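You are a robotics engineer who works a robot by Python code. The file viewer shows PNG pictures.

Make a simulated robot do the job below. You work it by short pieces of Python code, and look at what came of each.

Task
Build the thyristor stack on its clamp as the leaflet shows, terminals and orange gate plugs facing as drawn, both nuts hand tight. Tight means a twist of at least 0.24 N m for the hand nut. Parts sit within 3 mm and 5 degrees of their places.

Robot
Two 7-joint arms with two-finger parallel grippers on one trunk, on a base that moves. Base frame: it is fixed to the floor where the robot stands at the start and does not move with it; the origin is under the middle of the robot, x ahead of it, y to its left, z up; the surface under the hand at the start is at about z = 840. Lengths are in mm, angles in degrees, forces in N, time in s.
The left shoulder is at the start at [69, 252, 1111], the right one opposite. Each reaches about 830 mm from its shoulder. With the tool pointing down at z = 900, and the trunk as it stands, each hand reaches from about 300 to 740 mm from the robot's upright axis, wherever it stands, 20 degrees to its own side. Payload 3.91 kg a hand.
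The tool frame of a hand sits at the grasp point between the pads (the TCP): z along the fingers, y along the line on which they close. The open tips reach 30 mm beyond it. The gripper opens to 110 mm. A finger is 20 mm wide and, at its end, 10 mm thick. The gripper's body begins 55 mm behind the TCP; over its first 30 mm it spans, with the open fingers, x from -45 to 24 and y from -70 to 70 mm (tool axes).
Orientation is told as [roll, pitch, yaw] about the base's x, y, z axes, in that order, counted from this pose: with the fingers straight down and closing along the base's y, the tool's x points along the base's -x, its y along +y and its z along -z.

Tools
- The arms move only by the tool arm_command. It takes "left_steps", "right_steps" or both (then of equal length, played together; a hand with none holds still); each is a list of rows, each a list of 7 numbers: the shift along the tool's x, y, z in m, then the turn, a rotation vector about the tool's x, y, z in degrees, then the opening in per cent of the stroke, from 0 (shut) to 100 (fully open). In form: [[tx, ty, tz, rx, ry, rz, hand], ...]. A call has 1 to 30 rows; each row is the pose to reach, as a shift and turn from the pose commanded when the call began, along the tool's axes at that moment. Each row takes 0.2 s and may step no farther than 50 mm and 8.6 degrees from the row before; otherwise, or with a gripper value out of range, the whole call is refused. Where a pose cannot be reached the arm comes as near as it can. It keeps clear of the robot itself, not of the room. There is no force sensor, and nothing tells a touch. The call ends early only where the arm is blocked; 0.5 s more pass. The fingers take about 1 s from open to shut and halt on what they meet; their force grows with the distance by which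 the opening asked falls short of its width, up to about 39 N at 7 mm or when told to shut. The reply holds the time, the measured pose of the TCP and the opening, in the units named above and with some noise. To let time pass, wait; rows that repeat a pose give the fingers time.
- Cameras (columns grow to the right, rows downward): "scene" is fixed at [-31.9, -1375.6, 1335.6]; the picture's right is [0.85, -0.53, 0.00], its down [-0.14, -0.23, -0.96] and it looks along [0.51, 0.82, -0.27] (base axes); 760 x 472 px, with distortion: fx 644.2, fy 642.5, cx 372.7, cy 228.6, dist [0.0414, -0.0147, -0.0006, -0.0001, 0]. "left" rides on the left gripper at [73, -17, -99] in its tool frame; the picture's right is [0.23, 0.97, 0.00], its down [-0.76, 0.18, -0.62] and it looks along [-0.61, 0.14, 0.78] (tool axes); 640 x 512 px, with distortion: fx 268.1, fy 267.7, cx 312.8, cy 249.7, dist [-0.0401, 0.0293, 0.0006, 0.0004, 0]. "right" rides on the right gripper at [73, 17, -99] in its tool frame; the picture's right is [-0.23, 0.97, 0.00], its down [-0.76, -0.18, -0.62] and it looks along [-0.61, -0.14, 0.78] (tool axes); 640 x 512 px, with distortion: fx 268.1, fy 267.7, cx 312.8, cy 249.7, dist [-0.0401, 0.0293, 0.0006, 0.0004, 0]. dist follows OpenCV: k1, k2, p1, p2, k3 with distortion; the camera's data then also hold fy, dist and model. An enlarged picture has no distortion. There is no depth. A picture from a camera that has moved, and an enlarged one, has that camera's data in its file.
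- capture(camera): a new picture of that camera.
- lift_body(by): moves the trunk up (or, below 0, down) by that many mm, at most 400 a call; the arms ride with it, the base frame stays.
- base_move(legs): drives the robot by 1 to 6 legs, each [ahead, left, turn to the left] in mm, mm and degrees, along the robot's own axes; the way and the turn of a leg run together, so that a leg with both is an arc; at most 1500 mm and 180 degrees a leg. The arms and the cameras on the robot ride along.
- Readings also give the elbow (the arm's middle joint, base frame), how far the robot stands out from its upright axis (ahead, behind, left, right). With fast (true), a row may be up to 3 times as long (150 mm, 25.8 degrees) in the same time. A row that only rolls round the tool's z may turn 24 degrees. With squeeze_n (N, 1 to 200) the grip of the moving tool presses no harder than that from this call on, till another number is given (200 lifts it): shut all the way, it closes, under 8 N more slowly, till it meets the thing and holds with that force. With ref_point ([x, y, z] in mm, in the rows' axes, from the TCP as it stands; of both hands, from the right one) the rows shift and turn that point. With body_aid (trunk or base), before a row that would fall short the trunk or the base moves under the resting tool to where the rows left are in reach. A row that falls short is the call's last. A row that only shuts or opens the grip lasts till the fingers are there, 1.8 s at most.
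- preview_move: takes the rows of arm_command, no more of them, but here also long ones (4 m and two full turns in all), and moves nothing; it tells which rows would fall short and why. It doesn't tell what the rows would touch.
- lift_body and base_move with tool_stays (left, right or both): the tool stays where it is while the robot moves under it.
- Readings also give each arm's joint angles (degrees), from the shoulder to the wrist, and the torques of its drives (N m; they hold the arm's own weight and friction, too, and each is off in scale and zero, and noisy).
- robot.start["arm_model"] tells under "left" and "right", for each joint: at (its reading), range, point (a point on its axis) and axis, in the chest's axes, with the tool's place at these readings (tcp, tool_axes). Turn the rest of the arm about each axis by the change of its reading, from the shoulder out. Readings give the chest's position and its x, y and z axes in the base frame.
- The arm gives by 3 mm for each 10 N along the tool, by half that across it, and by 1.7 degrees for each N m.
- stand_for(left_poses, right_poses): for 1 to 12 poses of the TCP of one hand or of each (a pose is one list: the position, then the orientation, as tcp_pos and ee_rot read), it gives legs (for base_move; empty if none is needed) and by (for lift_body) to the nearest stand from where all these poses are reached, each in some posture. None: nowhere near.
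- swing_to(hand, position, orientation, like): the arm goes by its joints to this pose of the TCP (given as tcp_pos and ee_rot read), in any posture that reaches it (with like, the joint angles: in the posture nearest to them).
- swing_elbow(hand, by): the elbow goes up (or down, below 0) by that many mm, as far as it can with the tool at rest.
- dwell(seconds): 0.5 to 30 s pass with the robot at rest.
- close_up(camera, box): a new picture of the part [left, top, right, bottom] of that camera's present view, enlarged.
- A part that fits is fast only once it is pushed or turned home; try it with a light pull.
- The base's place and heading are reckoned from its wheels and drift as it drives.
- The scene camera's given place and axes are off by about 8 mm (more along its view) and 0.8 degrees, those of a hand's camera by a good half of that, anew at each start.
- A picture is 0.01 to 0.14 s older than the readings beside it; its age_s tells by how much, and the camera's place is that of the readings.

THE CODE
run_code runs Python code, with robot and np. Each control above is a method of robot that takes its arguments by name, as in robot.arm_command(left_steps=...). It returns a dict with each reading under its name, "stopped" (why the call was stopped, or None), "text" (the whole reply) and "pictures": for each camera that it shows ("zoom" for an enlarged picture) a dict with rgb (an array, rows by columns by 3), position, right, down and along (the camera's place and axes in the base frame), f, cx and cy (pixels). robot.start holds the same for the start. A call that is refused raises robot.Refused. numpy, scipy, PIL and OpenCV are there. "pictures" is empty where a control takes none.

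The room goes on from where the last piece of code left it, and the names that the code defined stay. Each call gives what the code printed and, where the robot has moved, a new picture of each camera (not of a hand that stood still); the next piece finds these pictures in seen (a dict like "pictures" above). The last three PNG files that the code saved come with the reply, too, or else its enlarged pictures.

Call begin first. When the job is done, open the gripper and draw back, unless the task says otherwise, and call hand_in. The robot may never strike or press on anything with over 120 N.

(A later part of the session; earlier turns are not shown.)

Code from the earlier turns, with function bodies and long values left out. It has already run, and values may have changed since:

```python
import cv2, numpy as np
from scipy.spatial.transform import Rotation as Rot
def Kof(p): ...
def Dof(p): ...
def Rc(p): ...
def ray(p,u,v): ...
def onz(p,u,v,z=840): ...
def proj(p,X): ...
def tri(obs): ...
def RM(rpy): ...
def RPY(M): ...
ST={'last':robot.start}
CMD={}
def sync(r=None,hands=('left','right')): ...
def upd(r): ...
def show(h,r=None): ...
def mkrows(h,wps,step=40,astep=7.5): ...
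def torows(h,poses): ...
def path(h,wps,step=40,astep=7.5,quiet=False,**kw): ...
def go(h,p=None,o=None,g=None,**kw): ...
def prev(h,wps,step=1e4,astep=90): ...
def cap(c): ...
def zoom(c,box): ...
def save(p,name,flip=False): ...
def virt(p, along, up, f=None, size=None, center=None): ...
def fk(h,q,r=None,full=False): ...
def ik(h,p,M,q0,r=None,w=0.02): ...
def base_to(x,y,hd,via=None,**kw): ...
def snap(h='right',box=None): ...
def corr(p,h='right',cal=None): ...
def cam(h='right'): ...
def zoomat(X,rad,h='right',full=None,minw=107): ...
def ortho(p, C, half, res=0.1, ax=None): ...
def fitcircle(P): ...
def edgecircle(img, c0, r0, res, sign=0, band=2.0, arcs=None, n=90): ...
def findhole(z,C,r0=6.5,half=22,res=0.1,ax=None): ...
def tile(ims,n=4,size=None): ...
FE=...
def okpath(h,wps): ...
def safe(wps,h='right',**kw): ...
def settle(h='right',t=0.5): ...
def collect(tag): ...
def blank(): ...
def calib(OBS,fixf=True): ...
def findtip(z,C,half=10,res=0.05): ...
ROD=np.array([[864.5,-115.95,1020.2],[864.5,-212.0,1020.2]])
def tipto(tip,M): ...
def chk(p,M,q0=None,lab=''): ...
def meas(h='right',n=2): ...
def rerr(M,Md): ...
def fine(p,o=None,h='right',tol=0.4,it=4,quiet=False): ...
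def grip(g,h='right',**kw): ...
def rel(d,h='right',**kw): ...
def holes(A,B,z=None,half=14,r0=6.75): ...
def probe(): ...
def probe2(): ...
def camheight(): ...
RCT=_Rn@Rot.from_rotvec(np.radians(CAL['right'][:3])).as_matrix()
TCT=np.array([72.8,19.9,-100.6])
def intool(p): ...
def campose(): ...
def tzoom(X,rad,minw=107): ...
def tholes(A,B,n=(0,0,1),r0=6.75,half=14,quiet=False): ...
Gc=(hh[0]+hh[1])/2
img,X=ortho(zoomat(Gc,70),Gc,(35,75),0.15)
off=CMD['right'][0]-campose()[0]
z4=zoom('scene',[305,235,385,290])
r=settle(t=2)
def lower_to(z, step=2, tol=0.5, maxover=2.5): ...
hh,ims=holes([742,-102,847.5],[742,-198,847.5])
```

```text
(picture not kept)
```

```python
TH=48; MT=RM([0,TH,90]); NT=MT.T@np.array([0,0,-1.])   # 'down' in tool axes
print(NT)
H1,H2=hh
tip=np.array([H1[0],H1[1]-25,847.0])
safe([(tipto(tip+[0,0,50],MT),MT),(tipto(tip+[0,0,8],MT),MT)],step=20,astep=6)
def look_T(ztop_tool,d=25):
    A=np.array([0,0,30.])+MT.T@np.array([0,d,ztop_tool]); B=A+MT.T@np.array([0,-96,0])
    o,ims,rs=tholes(A,B,n=NT,quiet=True); s=96/np.linalg.norm(o[0]-o[1]); o=[TCT+(x-TCT)*s for x in o]
    w=[MT@(x-[0,0,30]) for x in o]
    print('holes rel. tip centre (world axes)',w[0],w[1],'r',np.array(rs)*s); return w,ims
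settle(); w,ims=look_T(-7.5); save(tile(ims),'a.png')
```

```text
[-0.74  0.    0.67]
right pos [742.8, -106.1, 877.1] rot [0.1, 48.2, 90.3] w 70.1 q [122.9, 31.6, -122.5, 85.7, 76.2, -104.5, -26.1] stop None t 286.5
   err [-0.27 -0.86  2.03] [-0.2   0.07  0.23]
holes rel. tip centre (world axes) [ 0.06 24.76 -8.42] [ -0.38 -71.24  -8.42] r [6.78 6.71]
at 287 s; pictures: scene, right, a.png
```

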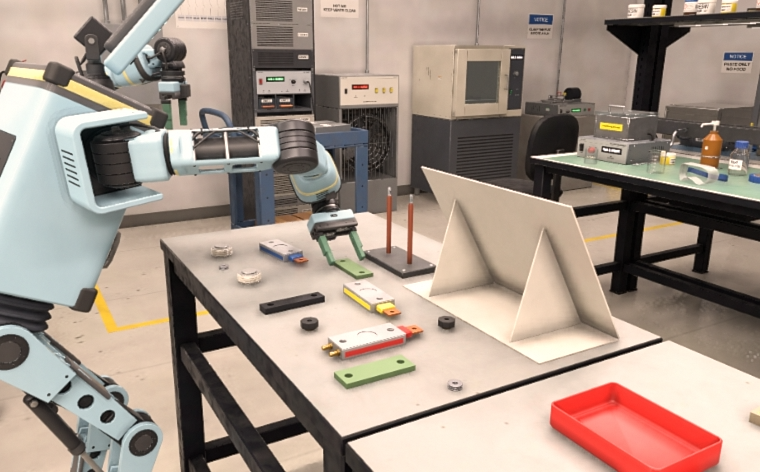

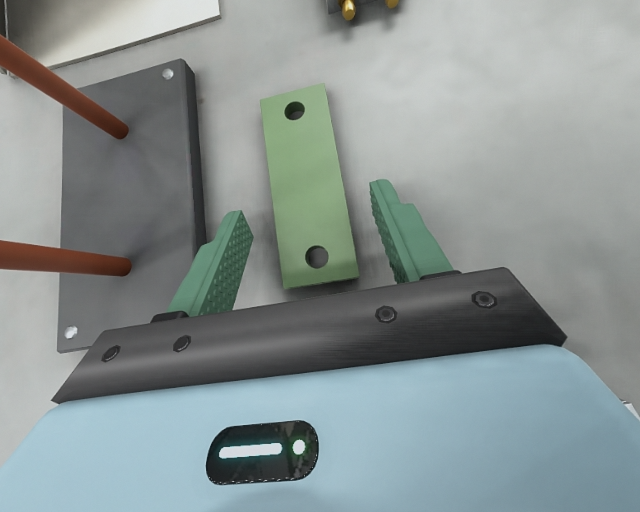

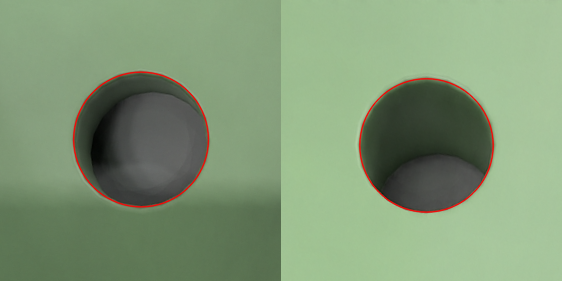

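```python
rel([0,0,-7],step=4,quiet=True); settle(); w,_=look_T(-1)
for i in range(4):
    if w[0][2]>0.3: break
    z0=w[0][2]; rel([0,0,-max(0.8,min(1.5,0.7-z0))],quiet=True); r=settle(); w,_=look_T(0); print(r['right_joint torques'])
grip(0); w,_=look_T(0.5)
rel([0,0,6],step=2,quiet=True); r=settle(t=1.5); print(r['right_grip_width']); w,ims=look_T(0.5)
rel([0,0,6],step=3,quiet=True); r=settle(t=2); print(r['right_grip_width']); w,ims=look_T(0.5)
z4=zoom('scene',[310,235,390,290]); save(z4,'a.png')
```

```text
holes rel. tip centre (world axes) [-0.7  25.13 -1.49] [ -1.15 -70.87  -1.49] r [6.78 6.71]
holes rel. tip centre (world axes) [-0.19 25.99  0.56] [ -0.62 -70.01   0.56] r [6.78 6.7 ]
[21.64, -0.46, 8.54, -0.98, -0.34, -0.94, 0.17]
grip 43.3 [743.0, -106.7, 866.9]
holes rel. tip centre (world axes) [ 0.43 25.21  0.36] [ -0.18 -70.79   0.36] r [6.81 6.7 ]
43.3
holes rel. tip centre (world axes) [ 0.45 25.15  0.29] [ -0.16 -70.85   0.29] r [6.79 6.7 ]
43.3
holes rel. tip centre (world axes) [ 0.46 25.14  0.25] [ -0.16 -70.86   0.25] r [6.79 6.72]
at 296 s; pictures: scene, right, a.png
```

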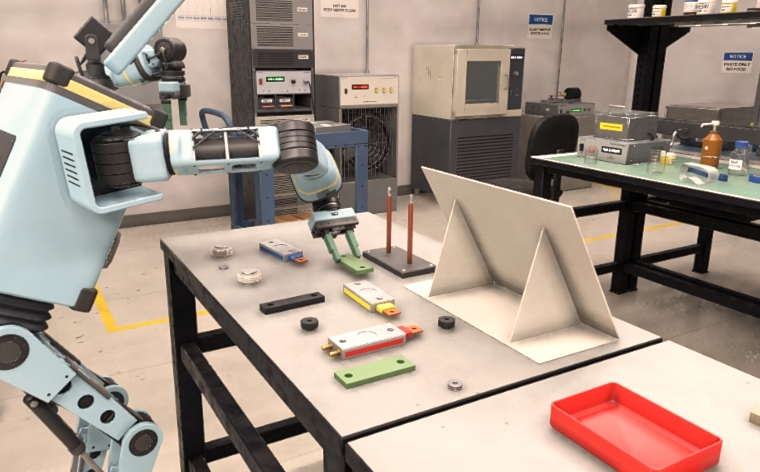

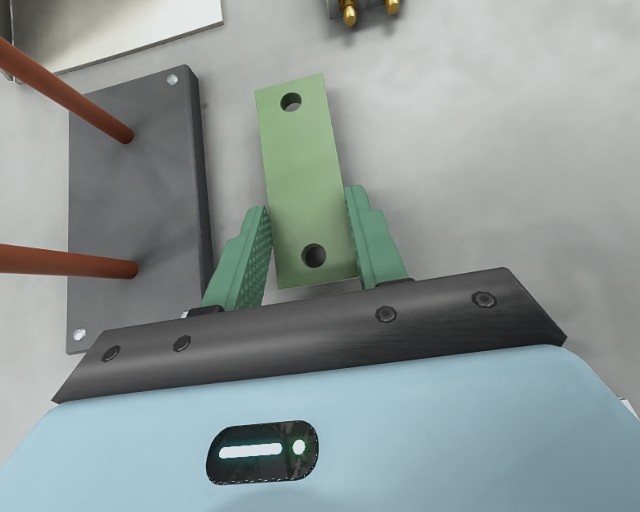

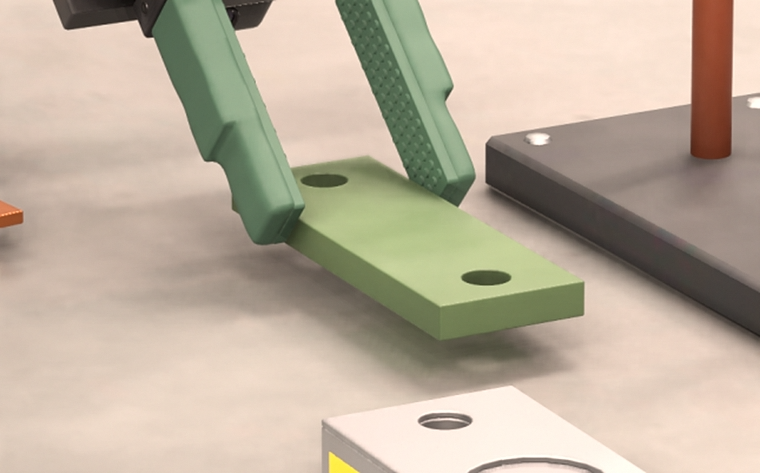

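```python
def anch(p,M):
    q=dict(p); q['position']=M@TCT; q['right'],q['down'],q['along']=(M@RCT).T; return q
def azoom(X,M,rad,minw=107):
    return anch(tzoom(M.T@np.array(X,float),rad,minw),M)
def pair(A,B,M,kind,r0=6.75,half=12,spacing=96.0):
    o=[];ims=[];q=[]
    for X in (A,B):
        X=np.array(X,float); z=azoom(X,M,14)
        d=findhole(z,X,r0=r0,half=half) if kind=='hole' else findtip(z,X,half=half)
        o.append(d['P']); ims.append(cv2.resize(d['vis'],(300,300))); q.append((round(float(d['score']),1),round(float(d.get('sd',0)),2),round(float(d.get('r',0)),2)))
    c=M@TCT; s=spacing/np.linalg.norm(o[0]-o[1]); o=np.array([c+(x-c)*s for x in o])
    print(' ',kind,o[0],o[1],'s %.3f'%s,q); return o,ims
def trueM():
    r=ST['last']; return Rot.from_matrix([Rc(cam())@RCT.T,RM(r['right_ee_rot']),CMD['right'][1],CMD['right'][1]]).mean().as_matrix()
def yawof(o): d=o[0]-o[1]; return np.degrees(np.arctan2(d[1],d[0]))
HW=np.array(w)+MT[:,2]*30   # holes relative to the TCP, world axes
tgt=ROD.mean(0)-HW.mean(0)+[0,0,8]
print(tgt)
safe([(CMD['right'][0]*[1,1,0]+[0,0,tgt[2]+12],None),(tgt+[-45,0,12],None)],step=14)
settle(); M=trueM(); p=campose()[0]
Hh,i1=pair(HW[0],HW[1],M,'hole'); Tt,i2=pair(ROD[0]-p,ROD[1]-p,M,'tip')
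print('yaw holes',yawof(Hh),'tips',yawof(Tt),'offset',Tt.mean(0)-Hh.mean(0)); save(tile(i1+i2),'a.png')
```

```text
[ 864.35 -118.82 1048.02]
right pos [820.3, -118.1, 1058.7] rot [0.1, 48.1, 90.1] w 43.3 q [138.7, 26.0, -124.0, 65.8, 82.1, -110.0, -51.1] stop None t 300.6
   err [ 0.95  0.72 -1.32] [-0.1   0.07  0.03]
  hole [  0.41   2.92 -19.75] [ -0.2  -93.08 -19.75] s 0.999 [(16.6, 0.04, 6.84), (87.0, 0.07, 6.76)]
  tip [ 42.99  11.6  -24.66] [ 38.6  -84.3  -24.66] s 0.916 [(1.5, 0.0, 0.0), (22.2, 0.0, 0.0)]
yaw holes 89.63586627014122 tips 87.37634854517836 offset [40.69  8.73 -4.91]
at 301 s; pictures: scene, right, a.png
```

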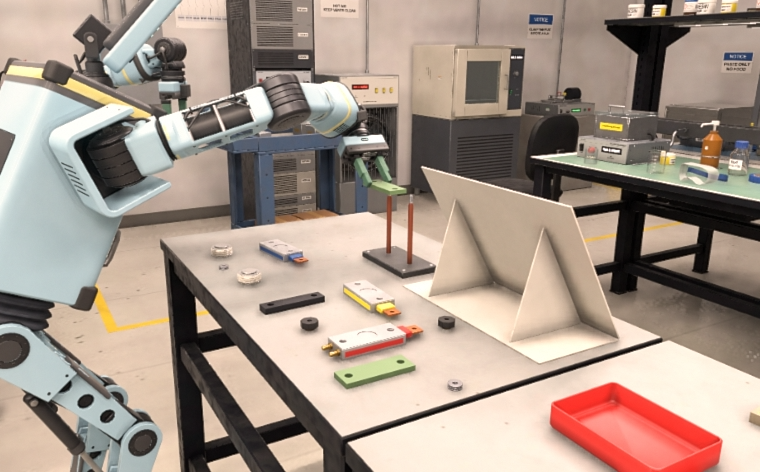

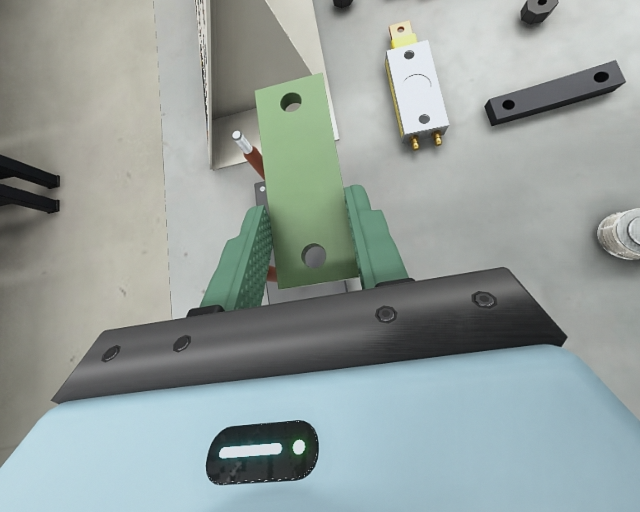

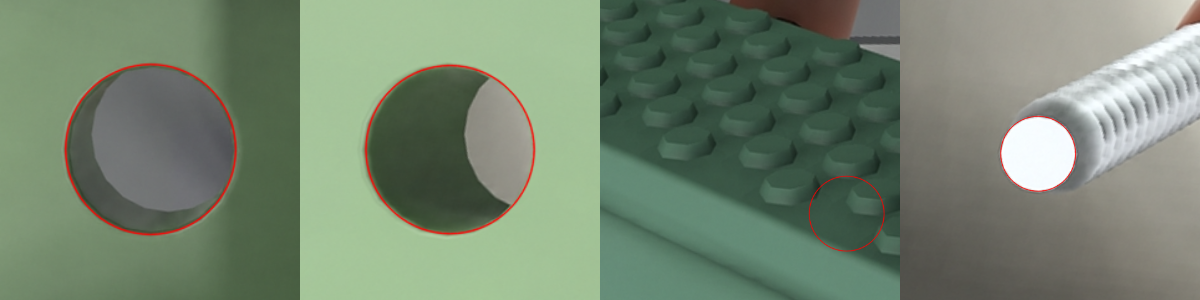

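```python
def yawby(a,about=None,h='right'):
    Rz=Rot.from_euler('z',a,degrees=True).as_matrix(); p,M,_=CMD[h]
    c=p if about is None else p+np.array(about)
    return c+Rz@(p-c),Rz@M
def neartip(Hn,thick,rod=0,half=9):
    settle(); M=trueM(); p=campose()[0]; X=ROD[rod]-p
    d=findtip(azoom(X,M,14),X,half=half)
    print('TCP',p,'tip-hole',d['P']-Hn,'pred',X-Hn,'gap under part %.1f'%(Hn[2]-thick-X[2]),'score %.1f'%d['score']); return d['P']-Hn,d['vis']
p,M=yawby(0.36,Hh[0]); off=CMD['right'][0]-campose()[0]; print(off)
tgt=ROD[0]-Hh[0]+[0,0,8+4]
go('right',tgt+[0,0,6]+off*0.5,M,step=15,quiet=True); rel([0,0,-6],step=3,quiet=True)
e,v=neartip(Hh[0],8)
z4=zoom('scene',[365,165,445,220]); save(tile([v,z4['rgb']]),'a.png')
```

```text
[-1.46 -0.37  1.68]
TCP [ 863.7  -120.67 1052.72] tip-hole [ -0.11   0.   -12.78] pred [  0.39   1.8  -12.78] gap under part 4.8 score 10.6
at 303 s; pictures: scene, right, a.png
```

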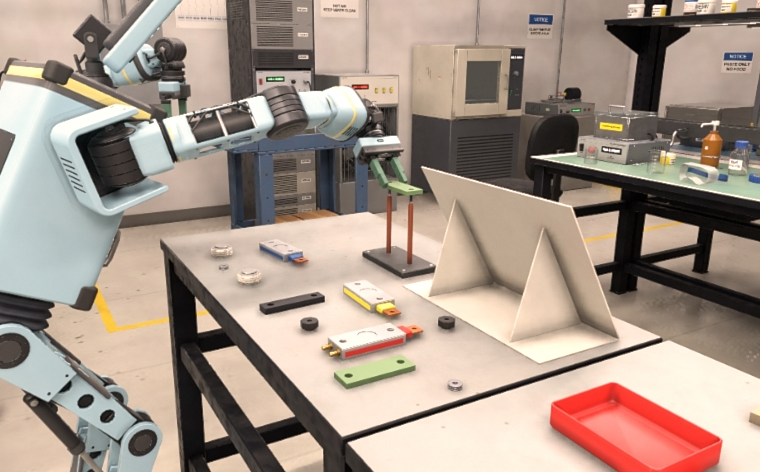

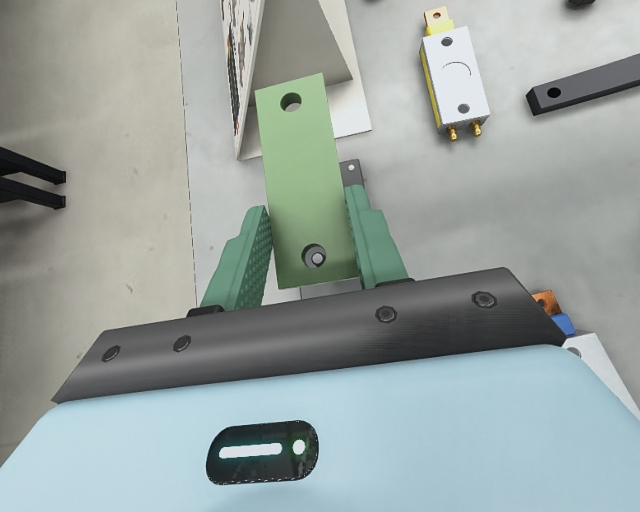

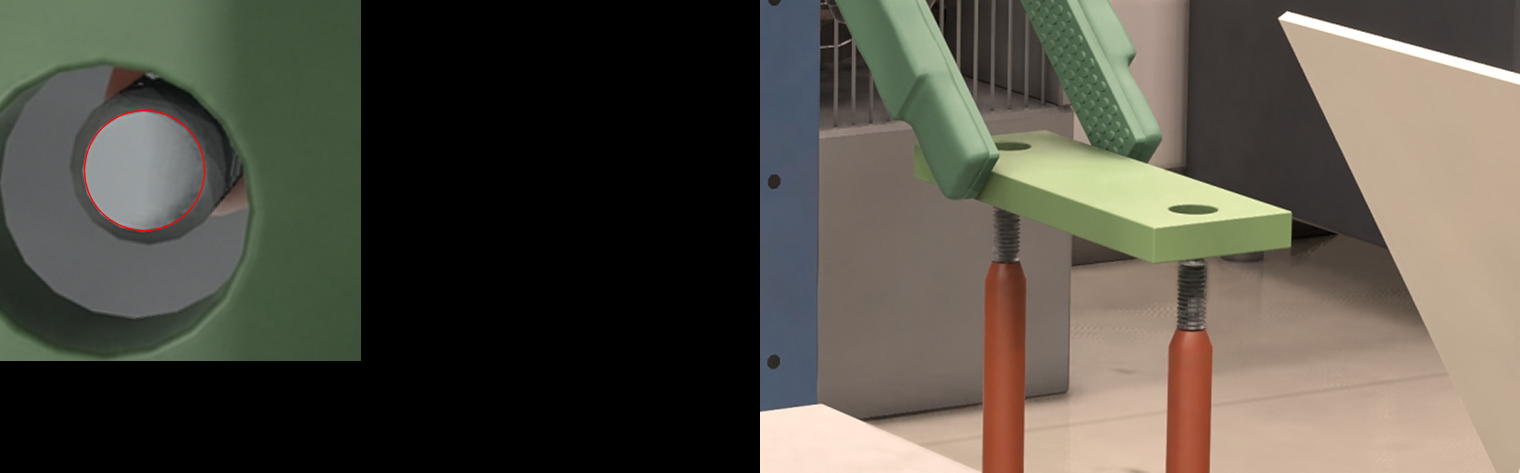

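```python
rel([0,0,-13],step=3,quiet=True)
def both(H,dz=0):
    settle(); M=trueM(); p=campose()[0]
    T,i2=pair(np.r_[H[0][:2],ROD[0][2]-p[2]],np.r_[H[1][:2],ROD[0][2]-p[2]],M,'tip',half=8)
    H2=np.array([M@h for h in HT])
    print('TCP',p,'tip-hole',T[0]-H2[0],T[1]-H2[1],'dyaw %.2f'%(yawof(T)-yawof(H2)),'w',ST['last']['right_grip_width']); return T,H2,i2
HT=np.array([MT.T@h for h in Hh])
T,H2,ims=both(np.array([CMD['right'][1]@h for h in HT])); save(tile(ims),'a.png')
```

```text
tip [  1.23   2.67 -18.17] [  1.43 -93.33 -18.17] s 1.004 [(18.8, 0.0, 0.0), (21.4, 0.0, 0.0)]
TCP [ 863.38 -119.59 1037.79] tip-hole [ 0.84 -0.26  1.57] [ 1.1  -0.26  1.65] dyaw 0.16 w 43.3
at 305 s; pictures: scene, right, a.png
```

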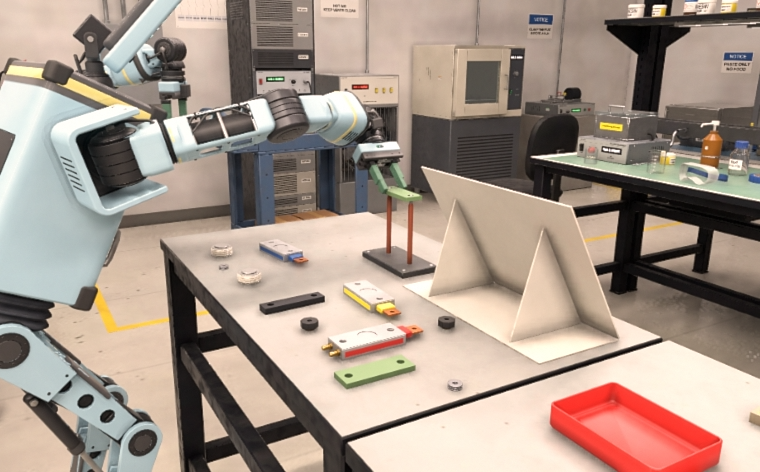

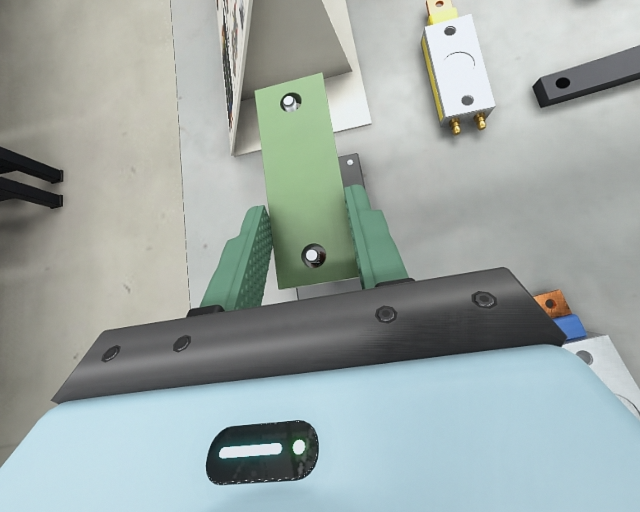

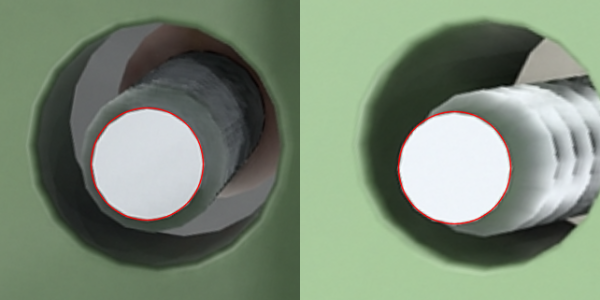

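```python
rel([0.9,-0.2,-6],step=3,quiet=True)
def st():
    r=settle(); p,M=campose(); print('cmd',CMD['right'][0],'cam-cmd',p-CMD['right'][0],'rot',rerr(M,CMD['right'][1]),'w',r['right_grip_width'],'tq',r['right_joint torques'],'elbow',r['right_elbow']); return p
st()
rel([0,0,-22],step=3,quiet=True); st()
rel([0,0,-45],step=6,quiet=True); st()
rel([0,0,-40],step=6,quiet=True); st()
z4=zoom('scene',[320,160,447,285]); save(z4,'a.png')
```

```text
cmd [ 864.26 -119.25 1033.79] cam-cmd [-0.81 -1.09 -0.02] rot [ 0.06  0.07 -0.12] w 43.3 tq [25.67, -0.94, 5.78, -3.5, -0.74, -0.59, 0.14] elbow [590.2, -119.8, 1201.5]
cmd [ 864.26 -119.25 1011.79] cam-cmd [-0.78  0.18  0.24] rot [ 0.13  0.11 -0.08] w 43.3 tq [26.03, -0.57, 6.37, -3.43, -0.77, -0.69, 0.12] elbow [593.9, -120.2, 1191.4]
cmd [ 864.26 -119.25  966.79] cam-cmd [ 0.74 -0.3  -0.78] rot [-0.06  0.11 -0.01] w 43.3 tq [25.94, -0.62, 6.1, -3.77, -0.75, -0.65, 0.11] elbow [597.8, -116.6, 1169.3]
cmd [ 864.26 -119.25  926.79] cam-cmd [ 0.08 -1.1  -1.56] rot [-0.05  0.04 -0.05] w 43.3 tq [26.06, -1.06, 5.69, -3.54, -0.8, -0.63, 0.16] elbow [601.5, -113.1, 1143.7]
at 314 s; pictures: scene, right, a.png
```

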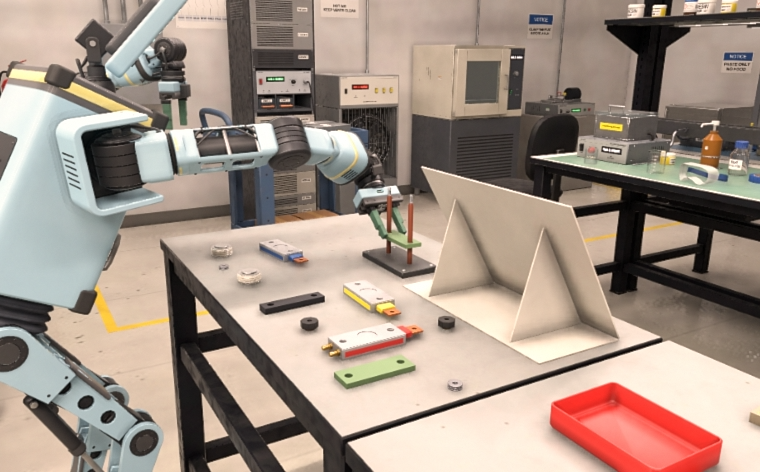

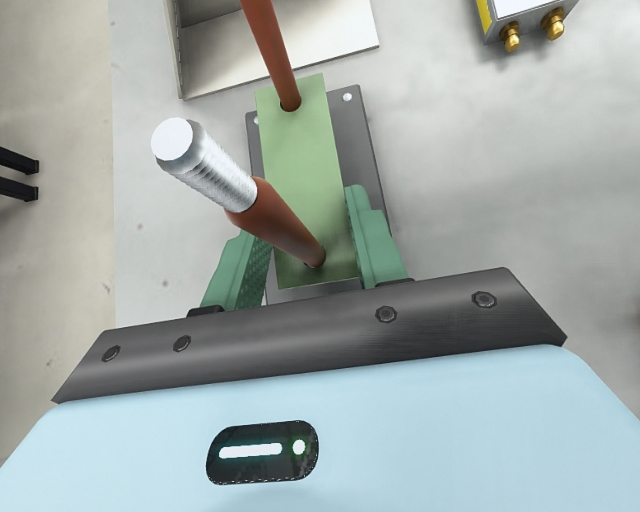

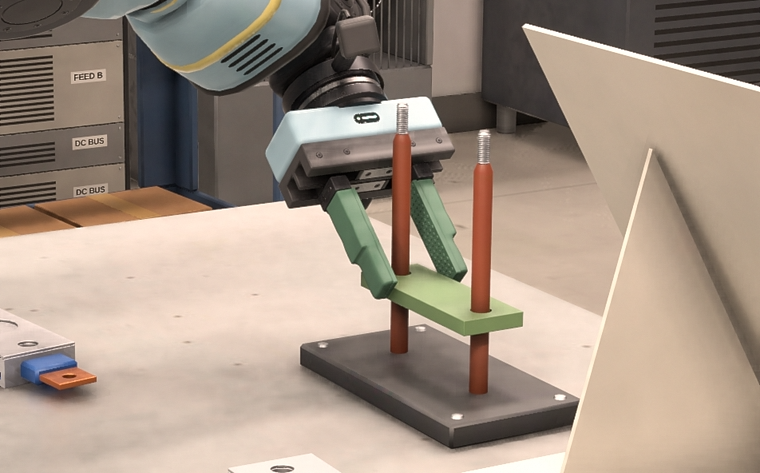

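```python
rel([0,0,-25],step=5,quiet=True); st()
rel([0,0,-17],step=4,quiet=True); st()
for i in range(7):
    rel([0,0,-1.5],quiet=True); p=st()
    if p[2]-CMD['right'][0][2]>1.3: break
z4=zoom('scene',[350,205,440,285]); save(z4,'a.png')
```

```text
cmd [ 864.26 -119.25  901.79] cam-cmd [-0.38  0.   -1.53] rot [ 0.1   0.06 -0.09] w 43.3 tq [25.89, -0.74, 4.99, -3.52, -0.72, -0.68, 0.14] elbow [598.6, -104.5, 1125.4]
cmd [ 864.26 -119.25  884.79] cam-cmd [ 0.19 -0.99 -1.03] rot [-0.    0.18 -0.03] w 43.3 tq [27.08, -0.3, 4.93, -3.63, -1.0, -0.23, 0.19] elbow [598.8, -103.5, 1115.0]
cmd [ 864.26 -119.25  883.29] cam-cmd [ 0.06 -0.43 -0.09] rot [-0.06  0.13 -0.1 ] w 43.3 tq [25.93, -0.84, 5.47, -3.68, -0.79, 0.02, 0.21] elbow [596.7, -99.1, 1114.7]
cmd [ 864.26 -119.25  881.79] cam-cmd [0.28 0.85 1.29] rot [-0.21  0.06 -0.16] w 43.3 tq [22.82, -0.9, 5.12, -3.11, -0.27, -0.21, 0.23] elbow [596.7, -99.1, 1114.7]
cmd [ 864.26 -119.25  880.29] cam-cmd [0.27 0.83 2.7 ] rot [-0.21  0.06 -0.18] w 43.3 tq [21.44, -0.14, 5.38, -1.69, 0.11, 0.48, 0.28] elbow [601.4, -98.7, 1111.5]
at 320 s; pictures: scene, right, a.png
```

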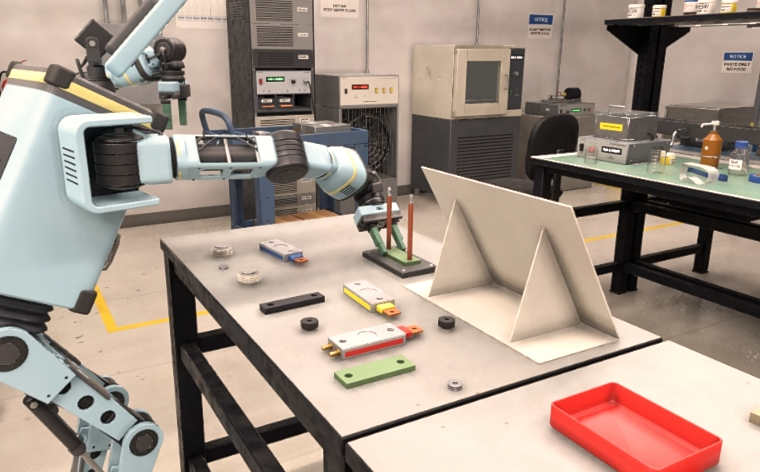

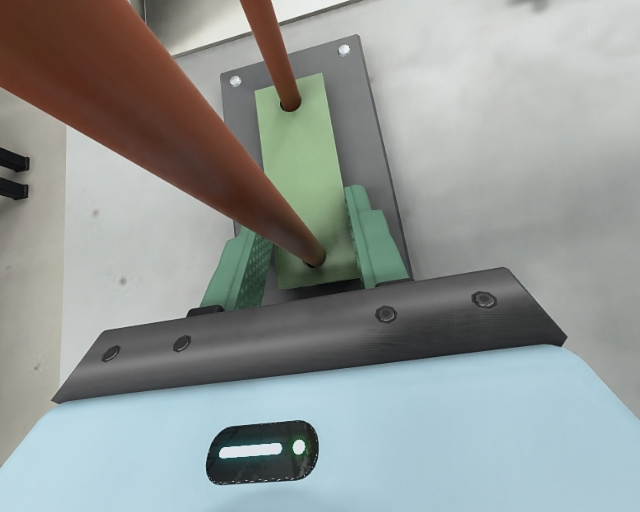

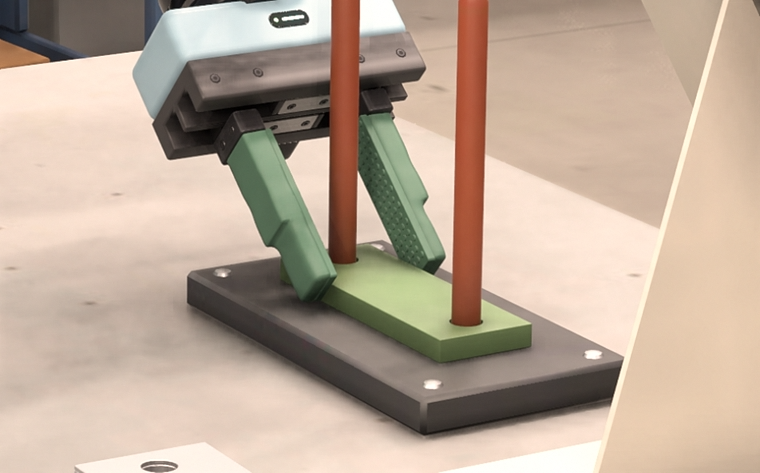

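```python
rel([0,0,2],quiet=True); grip(64)
rel([0,8,10],step=6,quiet=True); rel([-10,70,50],step=20); settle()
z4=zoom('scene',[355,225,440,285]); save(z4,'a.png')
```

```text
grip 70.0 [864.4, -119.2, 883.0]
right pos [854.3, -44.5, 943.5] rot [0.0, 48.3, 90.3] w 70.1 q [122.4, 9.9, -121.6, 41.6, 79.1, -104.3, -52.5] stop None t 324.3
   err [ 0.04 -3.25  1.21] [-0.3  -0.   -0.06]
at 325 s; pictures: scene, right, a.png
```

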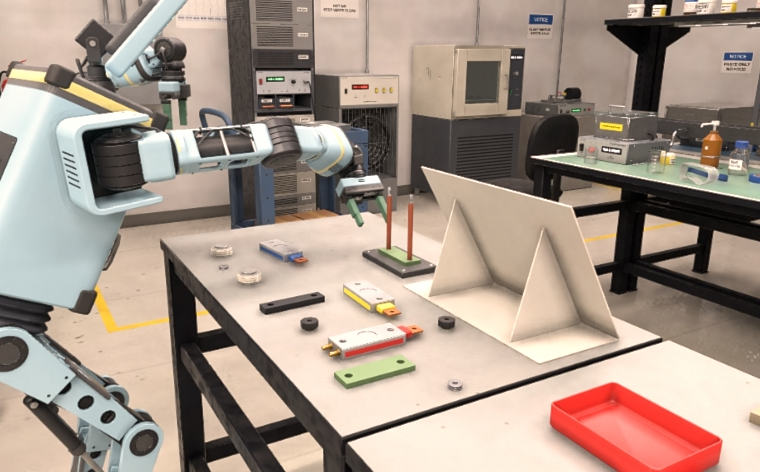

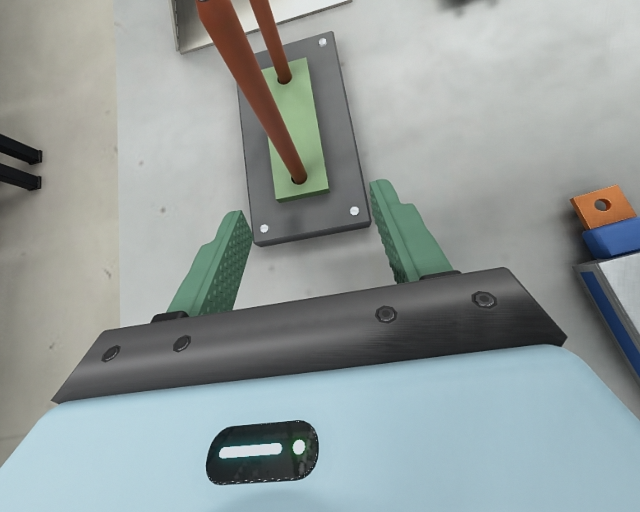

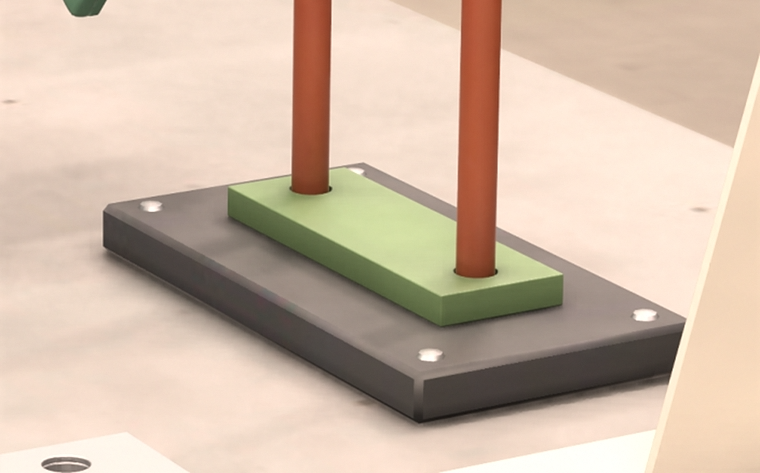

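```python
HOME=list(ST['last']['robot x, y, heading']); print(HOME)
safe([([780,0,990],[0,30,80]),([690,-90,1000],[0,0,10],100)])
base_to(30,-280,10.8,via=[(40,145,10.8)])
show('right')
```

```text
[152.5, 145.5, 10.8]
right pos [690.4, -91.5, 1001.4] rot [0.2, 0.2, 10.0] w 109.9 q [137.7, 60.4, -106.7, 107.0, 100.2, -88.4, 45.8] stop None t 328.1
   err [ 0.4 -1.5  1.4] [ 0.16  0.23 -0.  ]
base [33.7, -285.0, 11.5] None chest [79.5, -275.5, 1144.2]
right pos [573.0, -511.7, 999.7] rot [0.1, 0.2, 10.7] w 109.9 q [137.6, 60.4, -106.7, 106.9, 100.3, -88.5, 45.6] stop None t 333.2
at 333 s; pictures: scene, right, left
```

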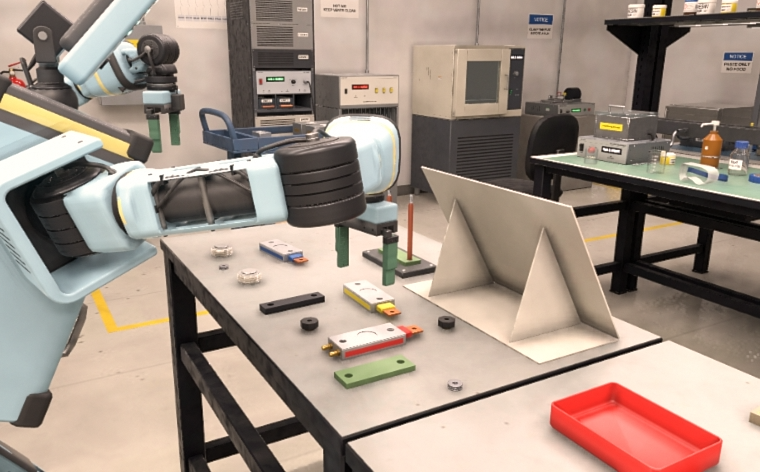

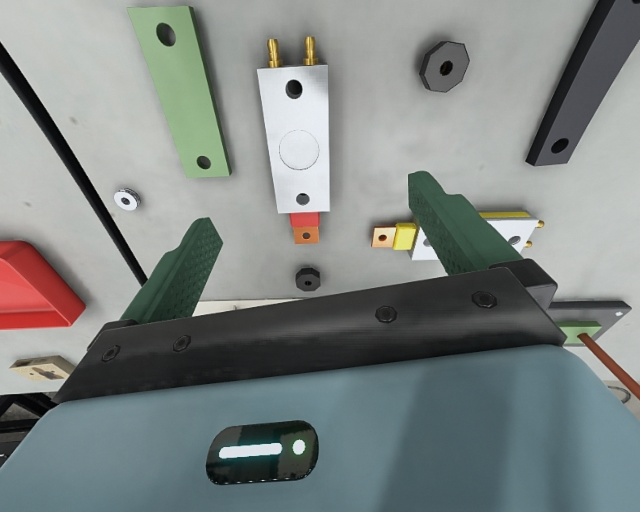

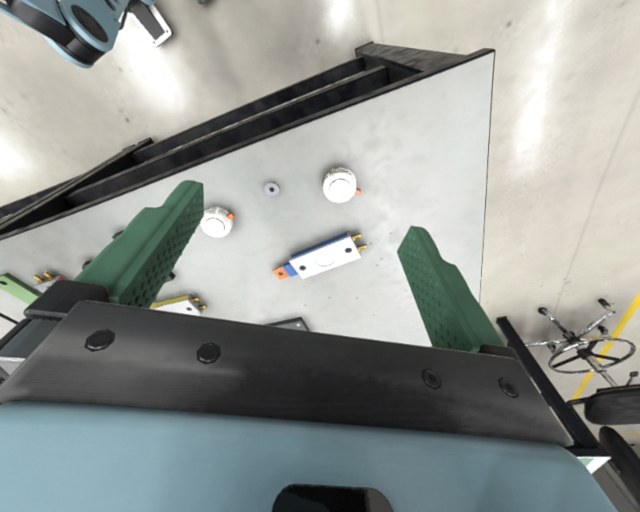

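```python
f=cam(); hh,ims=holes(onz(f,294,89,859.6),onz(f,303,199,859.6))
def over(hh,ztop,zt,g,shift=0,hover=45,r0=6.75):
    # hh[0] is the hole on the camera side; returns after hovering and re-measuring
    for k in range(2):
        d=hh[1]-hh[0]; yaw=np.degrees(np.arctan2(d[1],d[0])); c=(hh[0]+hh[1])/2+d/np.linalg.norm(d)*shift
        cur=RPY(CMD['right'][1])[2]; yaw=cur+(yaw-cur+180)%360-180
        if k==0:
            safe([([c[0],c[1],max(CMD['right'][0][2],zt+hover)],[0,0,yaw],g),([c[0],c[1],zt+hover],None)],quiet=True); settle()
            hh,ims=holes(hh[0],hh[1],r0=r0)
        else:
            off=CMD['right'][0]-campose()[0]; print('off',off,'yaw',yaw,'centre',c)
            go('right',[c[0]+off[0],c[1]+off[1],zt+hover-10],[0,0,yaw],quiet=True)
    return hh,ims
hh,ims=over(hh,859.6,872,75)
img,X=ortho(zoomat((hh[0]+hh[1])/2,80),(hh[0]+hh[1])/2+[15,0,0],(45,95),0.2); save(img,'a.png')
rel([0,0,872-CMD['right'][0][2]],step=8); st()
```

```text
hole [ 526.07 -521.7   859.6 ] r 6.77 sd 0.05 fr 1.00 sc 160
  hole [ 621.96 -520.56  859.6 ] r 6.75 sd 0.06 fr 1.00 sc 127
  hole [ 526.88 -521.17  859.6 ] r 6.70 sd 0.06 fr 0.97 sc 100
  hole [ 622.08 -519.98  859.6 ] r 6.67 sd 0.07 fr 1.00 sc 121
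off [-0.37 -1.11  0.5 ] yaw 0.7128815498388406 centre [ 574.48 -520.58  859.6 ]
right pos [574.0, -521.2, 873.2] rot [0.2, 0.3, 0.8] w 83.0 q [122.8, 60.9, -109.9, 106.3, 88.8, -75.0, 55.6] stop None t 337.2
   err [-0.11  0.49  1.2 ] [0.2  0.3  0.09]
cmd [ 574.11 -521.69  872.  ] cam-cmd [-0.51  1.22  0.  ] rot [0.26 0.17 0.2 ] w 83.0 tq [16.15, -1.22, 10.65, 0.12, 0.07, -0.03, 0.12] elbow [385.0, -751.4, 1144.1]
at 338 s; pictures: scene, right, a.png
```

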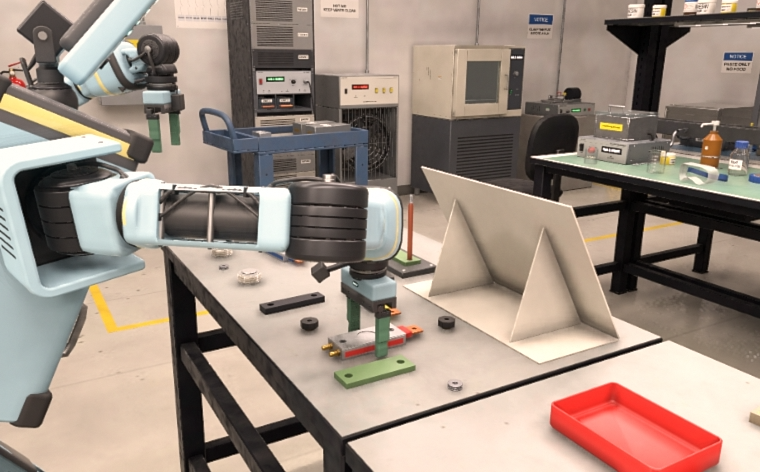

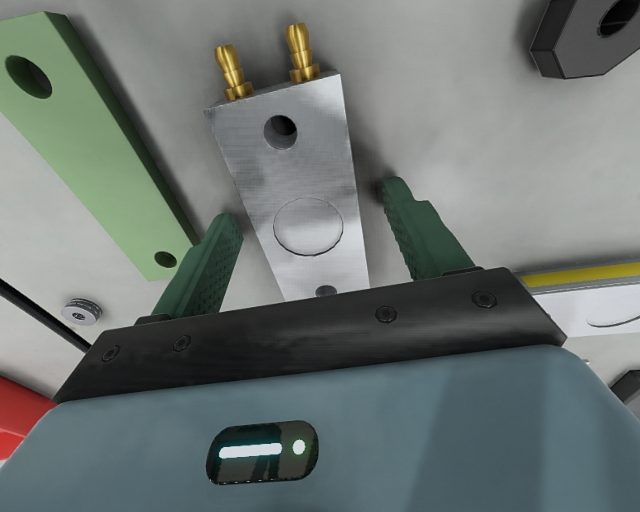

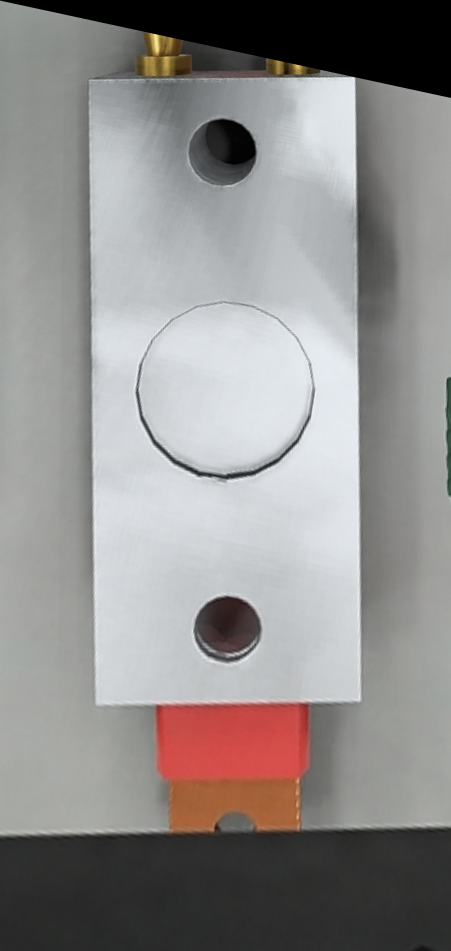

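```python
grip(0); o,_,_=tholes([48,0,12],[-48,0,12])
rel([0,0,8],step=3,quiet=True); r=settle(t=1); print(r['right_grip_width'],r['right_joint torques']); o,_,_=tholes([48,0,12],[-48,0,12])
assert r['right_grip_width']>50
rel([0,0,55],step=10,quiet=True); r=settle(); print(r['right_grip_width'])
safe([([560,-500,935],[0,0,10])],step=15)
base_to(140,145,10.8,via=[(35,145,10.8)])
o,_,_=tholes([48,0,12],[-48,0,12]); show('right'); blank()
```

```text
grip 53.8 [573.7, -520.8, 873.1]
  hole(tool) [47.41 -0.05 12.  ] r 6.647 sd 0.06 fr 0.92 sc 57
  hole(tool) [-47.93  -0.35  12.  ] r 6.798 sd 0.07 fr 0.73 sc 47
  spacing 95.34
53.8 [18.18, -1.34, 12.18, 0.0, 0.03, -0.02, 0.14]
  hole(tool) [49.47  3.48 12.  ] r 6.034 sd 0.40 fr 1.00 sc 42
  hole(tool) [-47.69  -0.32  12.  ] r 6.654 sd 0.10 fr 0.76 sc 35
  spacing 97.23
53.8
right pos [559.5, -500.0, 934.3] rot [0.1, 0.2, 9.9] w 53.8 q [130.6, 60.4, -108.5, 111.3, 94.1, -81.4, 51.0] stop None t 344.2
   err [-0.5  0.  -0.7] [ 0.06  0.21 -0.1 ]
base [138.1, 147.3, 12.0] None chest [183.7, 154.9, 1142.8]
  hole(tool) [47.58 -0.   12.  ] r 6.809 sd 0.05 fr 1.00 sc 17
  hole(tool) [-47.89  -0.29  12.  ] r 6.851 sd 0.04 fr 0.71 sc 87
  spacing 95.47
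right pos [665.0, -66.9, 934.4] rot [0.1, 0.0, 10.6] w 53.8 q [130.6, 60.5, -108.5, 111.3, 93.9, -81.3, 50.9] stop None t 349.8
at 350 s; pictures: scene, right, left, z.png
```

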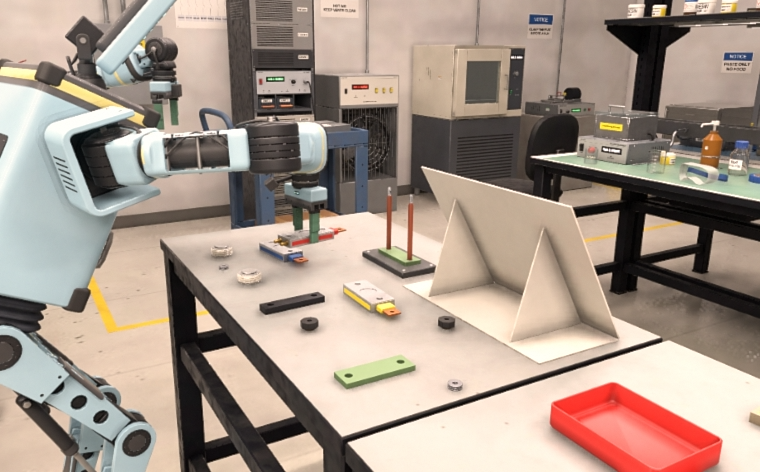

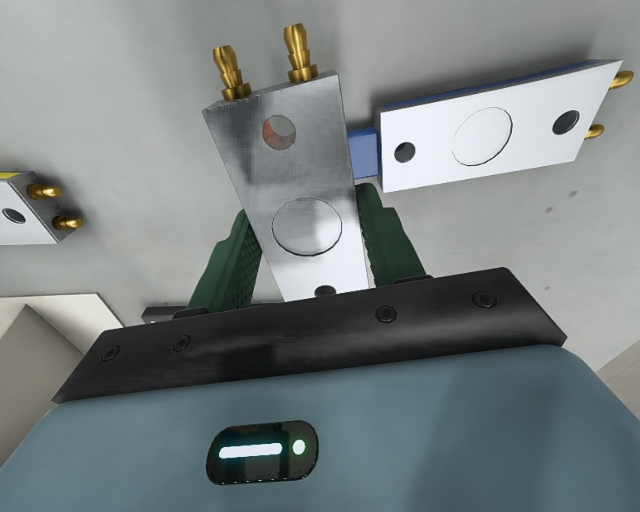

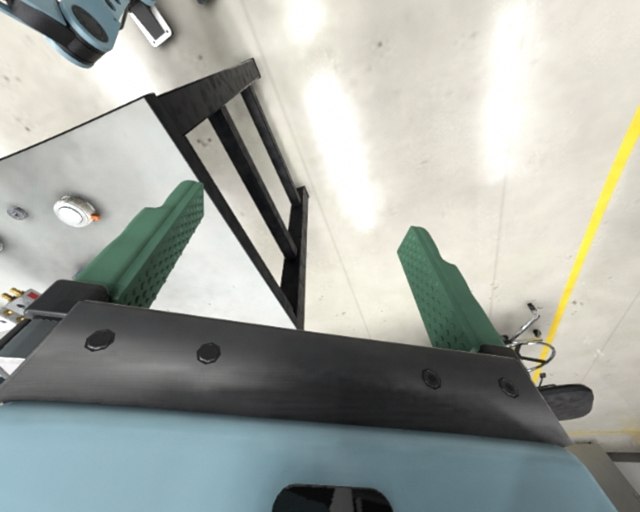

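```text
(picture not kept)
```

```python
base_to(151,147,12)
hh,ims=holes(FE['B1'],FE['B2'],half=18); print('drift',hh[0]-FE['B1'],hh[1]-FE['B2'])
dr=(hh[0]-FE['B1']+hh[1]-FE['B2'])/2; dr[2]=0
safe([(np.array([690,-120,935])+dr,[0,0,90]),(np.array([743,-150,920])+dr,None),(np.array([743,-150,882])+dr,None)],step=12,astep=5)
lower_to(872.2)
grip(75); rel([0,0,55],step=20); settle()
p=CMD['right'][0]; hh,ims=holes([p[0],p[1]+48,859.6],[p[0],p[1]-48,859.6]); save(tile(ims),'a.png')
```

```text
base [152.0, 147.3, 12.1] None chest [198.3, 154.9, 1143.0]
  hole [648.95  -3.02 858.73] r 6.90 sd 0.06 fr 0.99 sc 149
  hole [635.01  92.25 858.43] r 6.83 sd 0.06 fr 0.88 sc 107
drift [ 0.42 -1.96  0.  ] [ 0.09 -1.88  0.  ]
right pos [743.8, -152.5, 883.9] rot [-0.3, -0.1, 90.0] w 53.8 q [121.3, 62.7, -107.6, 92.6, 91.4, -76.3, -48.6] stop None t 356.7
   err [ 0.54 -0.58  1.9 ] [ 0.1 -0.3 -0. ]
lowered: true 872.2 cmd 870.6 [16.63, -0.77, 11.08, -0.29, 0.2, 0.28, 0.17]
grip 82.7 [743.4, -152.8, 871.2]
right pos [742.3, -152.5, 927.5] rot [-0.2, 0.1, 90.0] w 82.7 q [124.4, 63.5, -104.2, 93.7, 92.8, -82.6, -48.5] stop None t 362.6
   err [-0.96 -0.58  1.94] [-0.1 -0.2  0. ]
  hole [ 743.42 -106.48  859.6 ] r 6.72 sd 0.06 fr 1.00 sc 98
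  hole [ 743.27 -201.57  859.6 ] r 6.71 sd 0.08 fr 1.00 sc 133
at 363 s; pictures: scene, right, left, a.png
```

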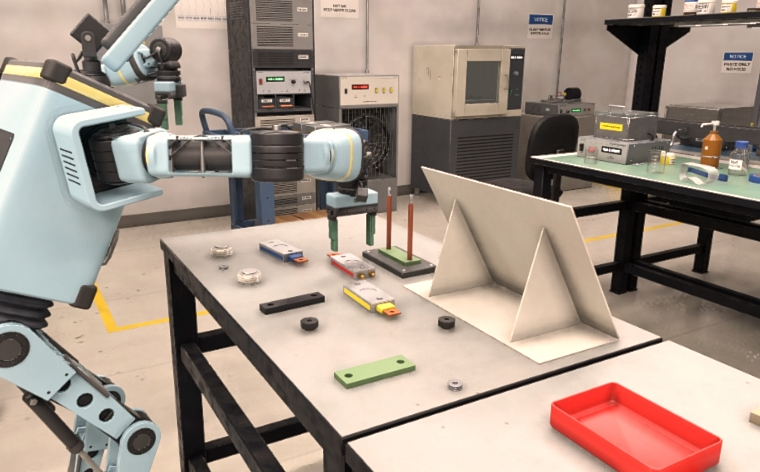

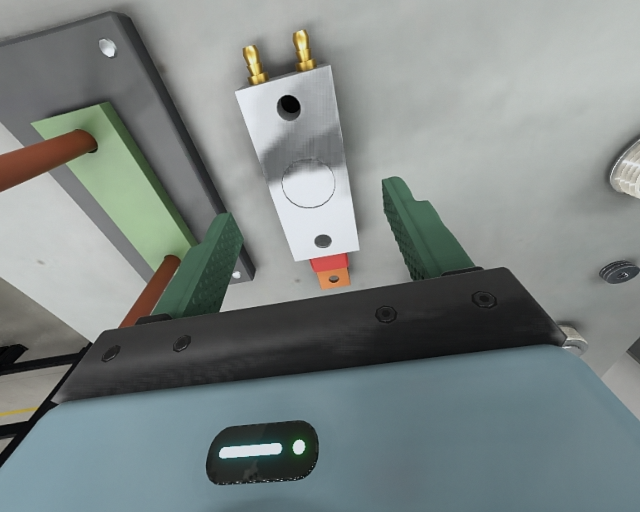

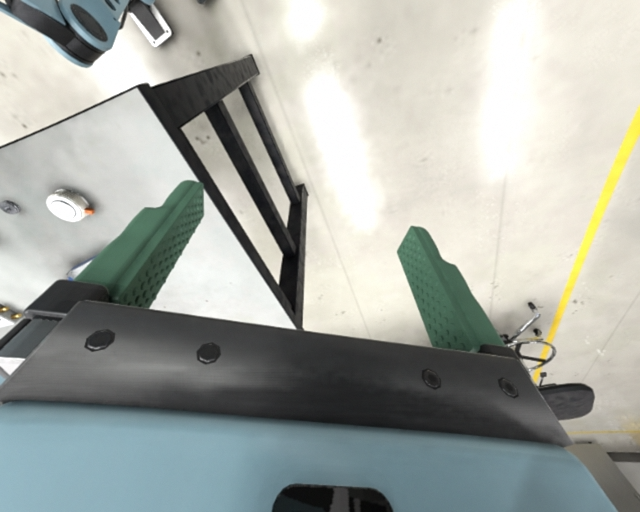

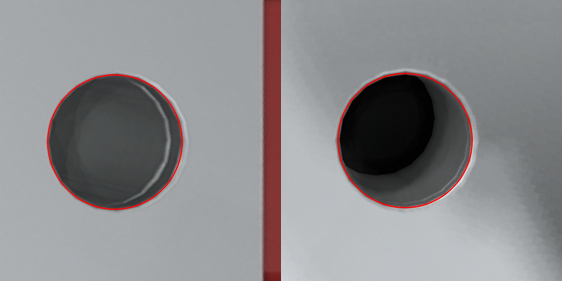

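```python
def measrods(views=(([830,-160,1090],[0,0,20]),([850,-185,1090],[0,0,80])),half=10):
    global ROD
    res=[];ims=[]
    for p,o in views:
        p=np.array(p,float)+(ROD.mean(0)-[864.5,-164,1020.2])
        if np.linalg.norm(p-CMD['right'][0])>1: safe([(p,o)],quiet=True,step=25)
        settle(); f=cam(); t=[]
        for X in ROD:
            d=findtip(zoomat(X,14,full=f),X,half=half); t.append(d['P']); ims.append(cv2.resize(d['vis'],(250,250))); sc=d['score']
        t=np.array(t); print(t[0],t[1],'sp %.2f yaw %.2f'%(np.linalg.norm(t[0]-t[1]),yawof(t))); res.append(t)
    ROD=np.mean(res,0); print('ROD',ROD,yawof(ROD)); return ims
safe([([743,-150,1090],None)],quiet=True)
ims=measrods(); save(tile(ims),'a.png')
H1,H2=hh
MT=RM([0,TH,yawof(np.array(hh))]); tip=np.array([H1[0],H1[1]-25.5,848.5])
safe([([743,-140,1080],[0,0,90]),([743,-130,960],[0,20,90]),(tipto(tip+[0,0,50],MT),MT),(tipto(tip+[0,0,15],MT),MT)],step=25,astep=6)
settle(); w,ims=look_T(-4)
```

```text
[ 864.9 -116.  1020.2] [ 869.55 -206.9  1020.2 ] sp 91.02 yaw 92.93
[ 864.05 -116.6  1020.2 ] [ 864.8  -212.55 1020.2 ] sp 95.95 yaw 90.45
ROD [[ 864.48 -116.3  1020.2 ]
 [ 867.18 -209.72 1020.2 ]] 91.65539798865728
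right pos [743.5, -110.5, 884.7] rot [0.3, 48.0, 90.2] w 82.7 q [121.0, 34.8, -120.4, 86.0, 74.2, -105.7, -27.0] stop None t 373.6
   err [ 0.05 -0.82  1.13] [-0.    0.2   0.07]
holes rel. tip centre (world axes) [ 1.35 27.54 -4.15] [  0.95 -68.46  -4.15] r [6.76 6.8 ]
at 374 s; pictures: scene, right, a.png
```

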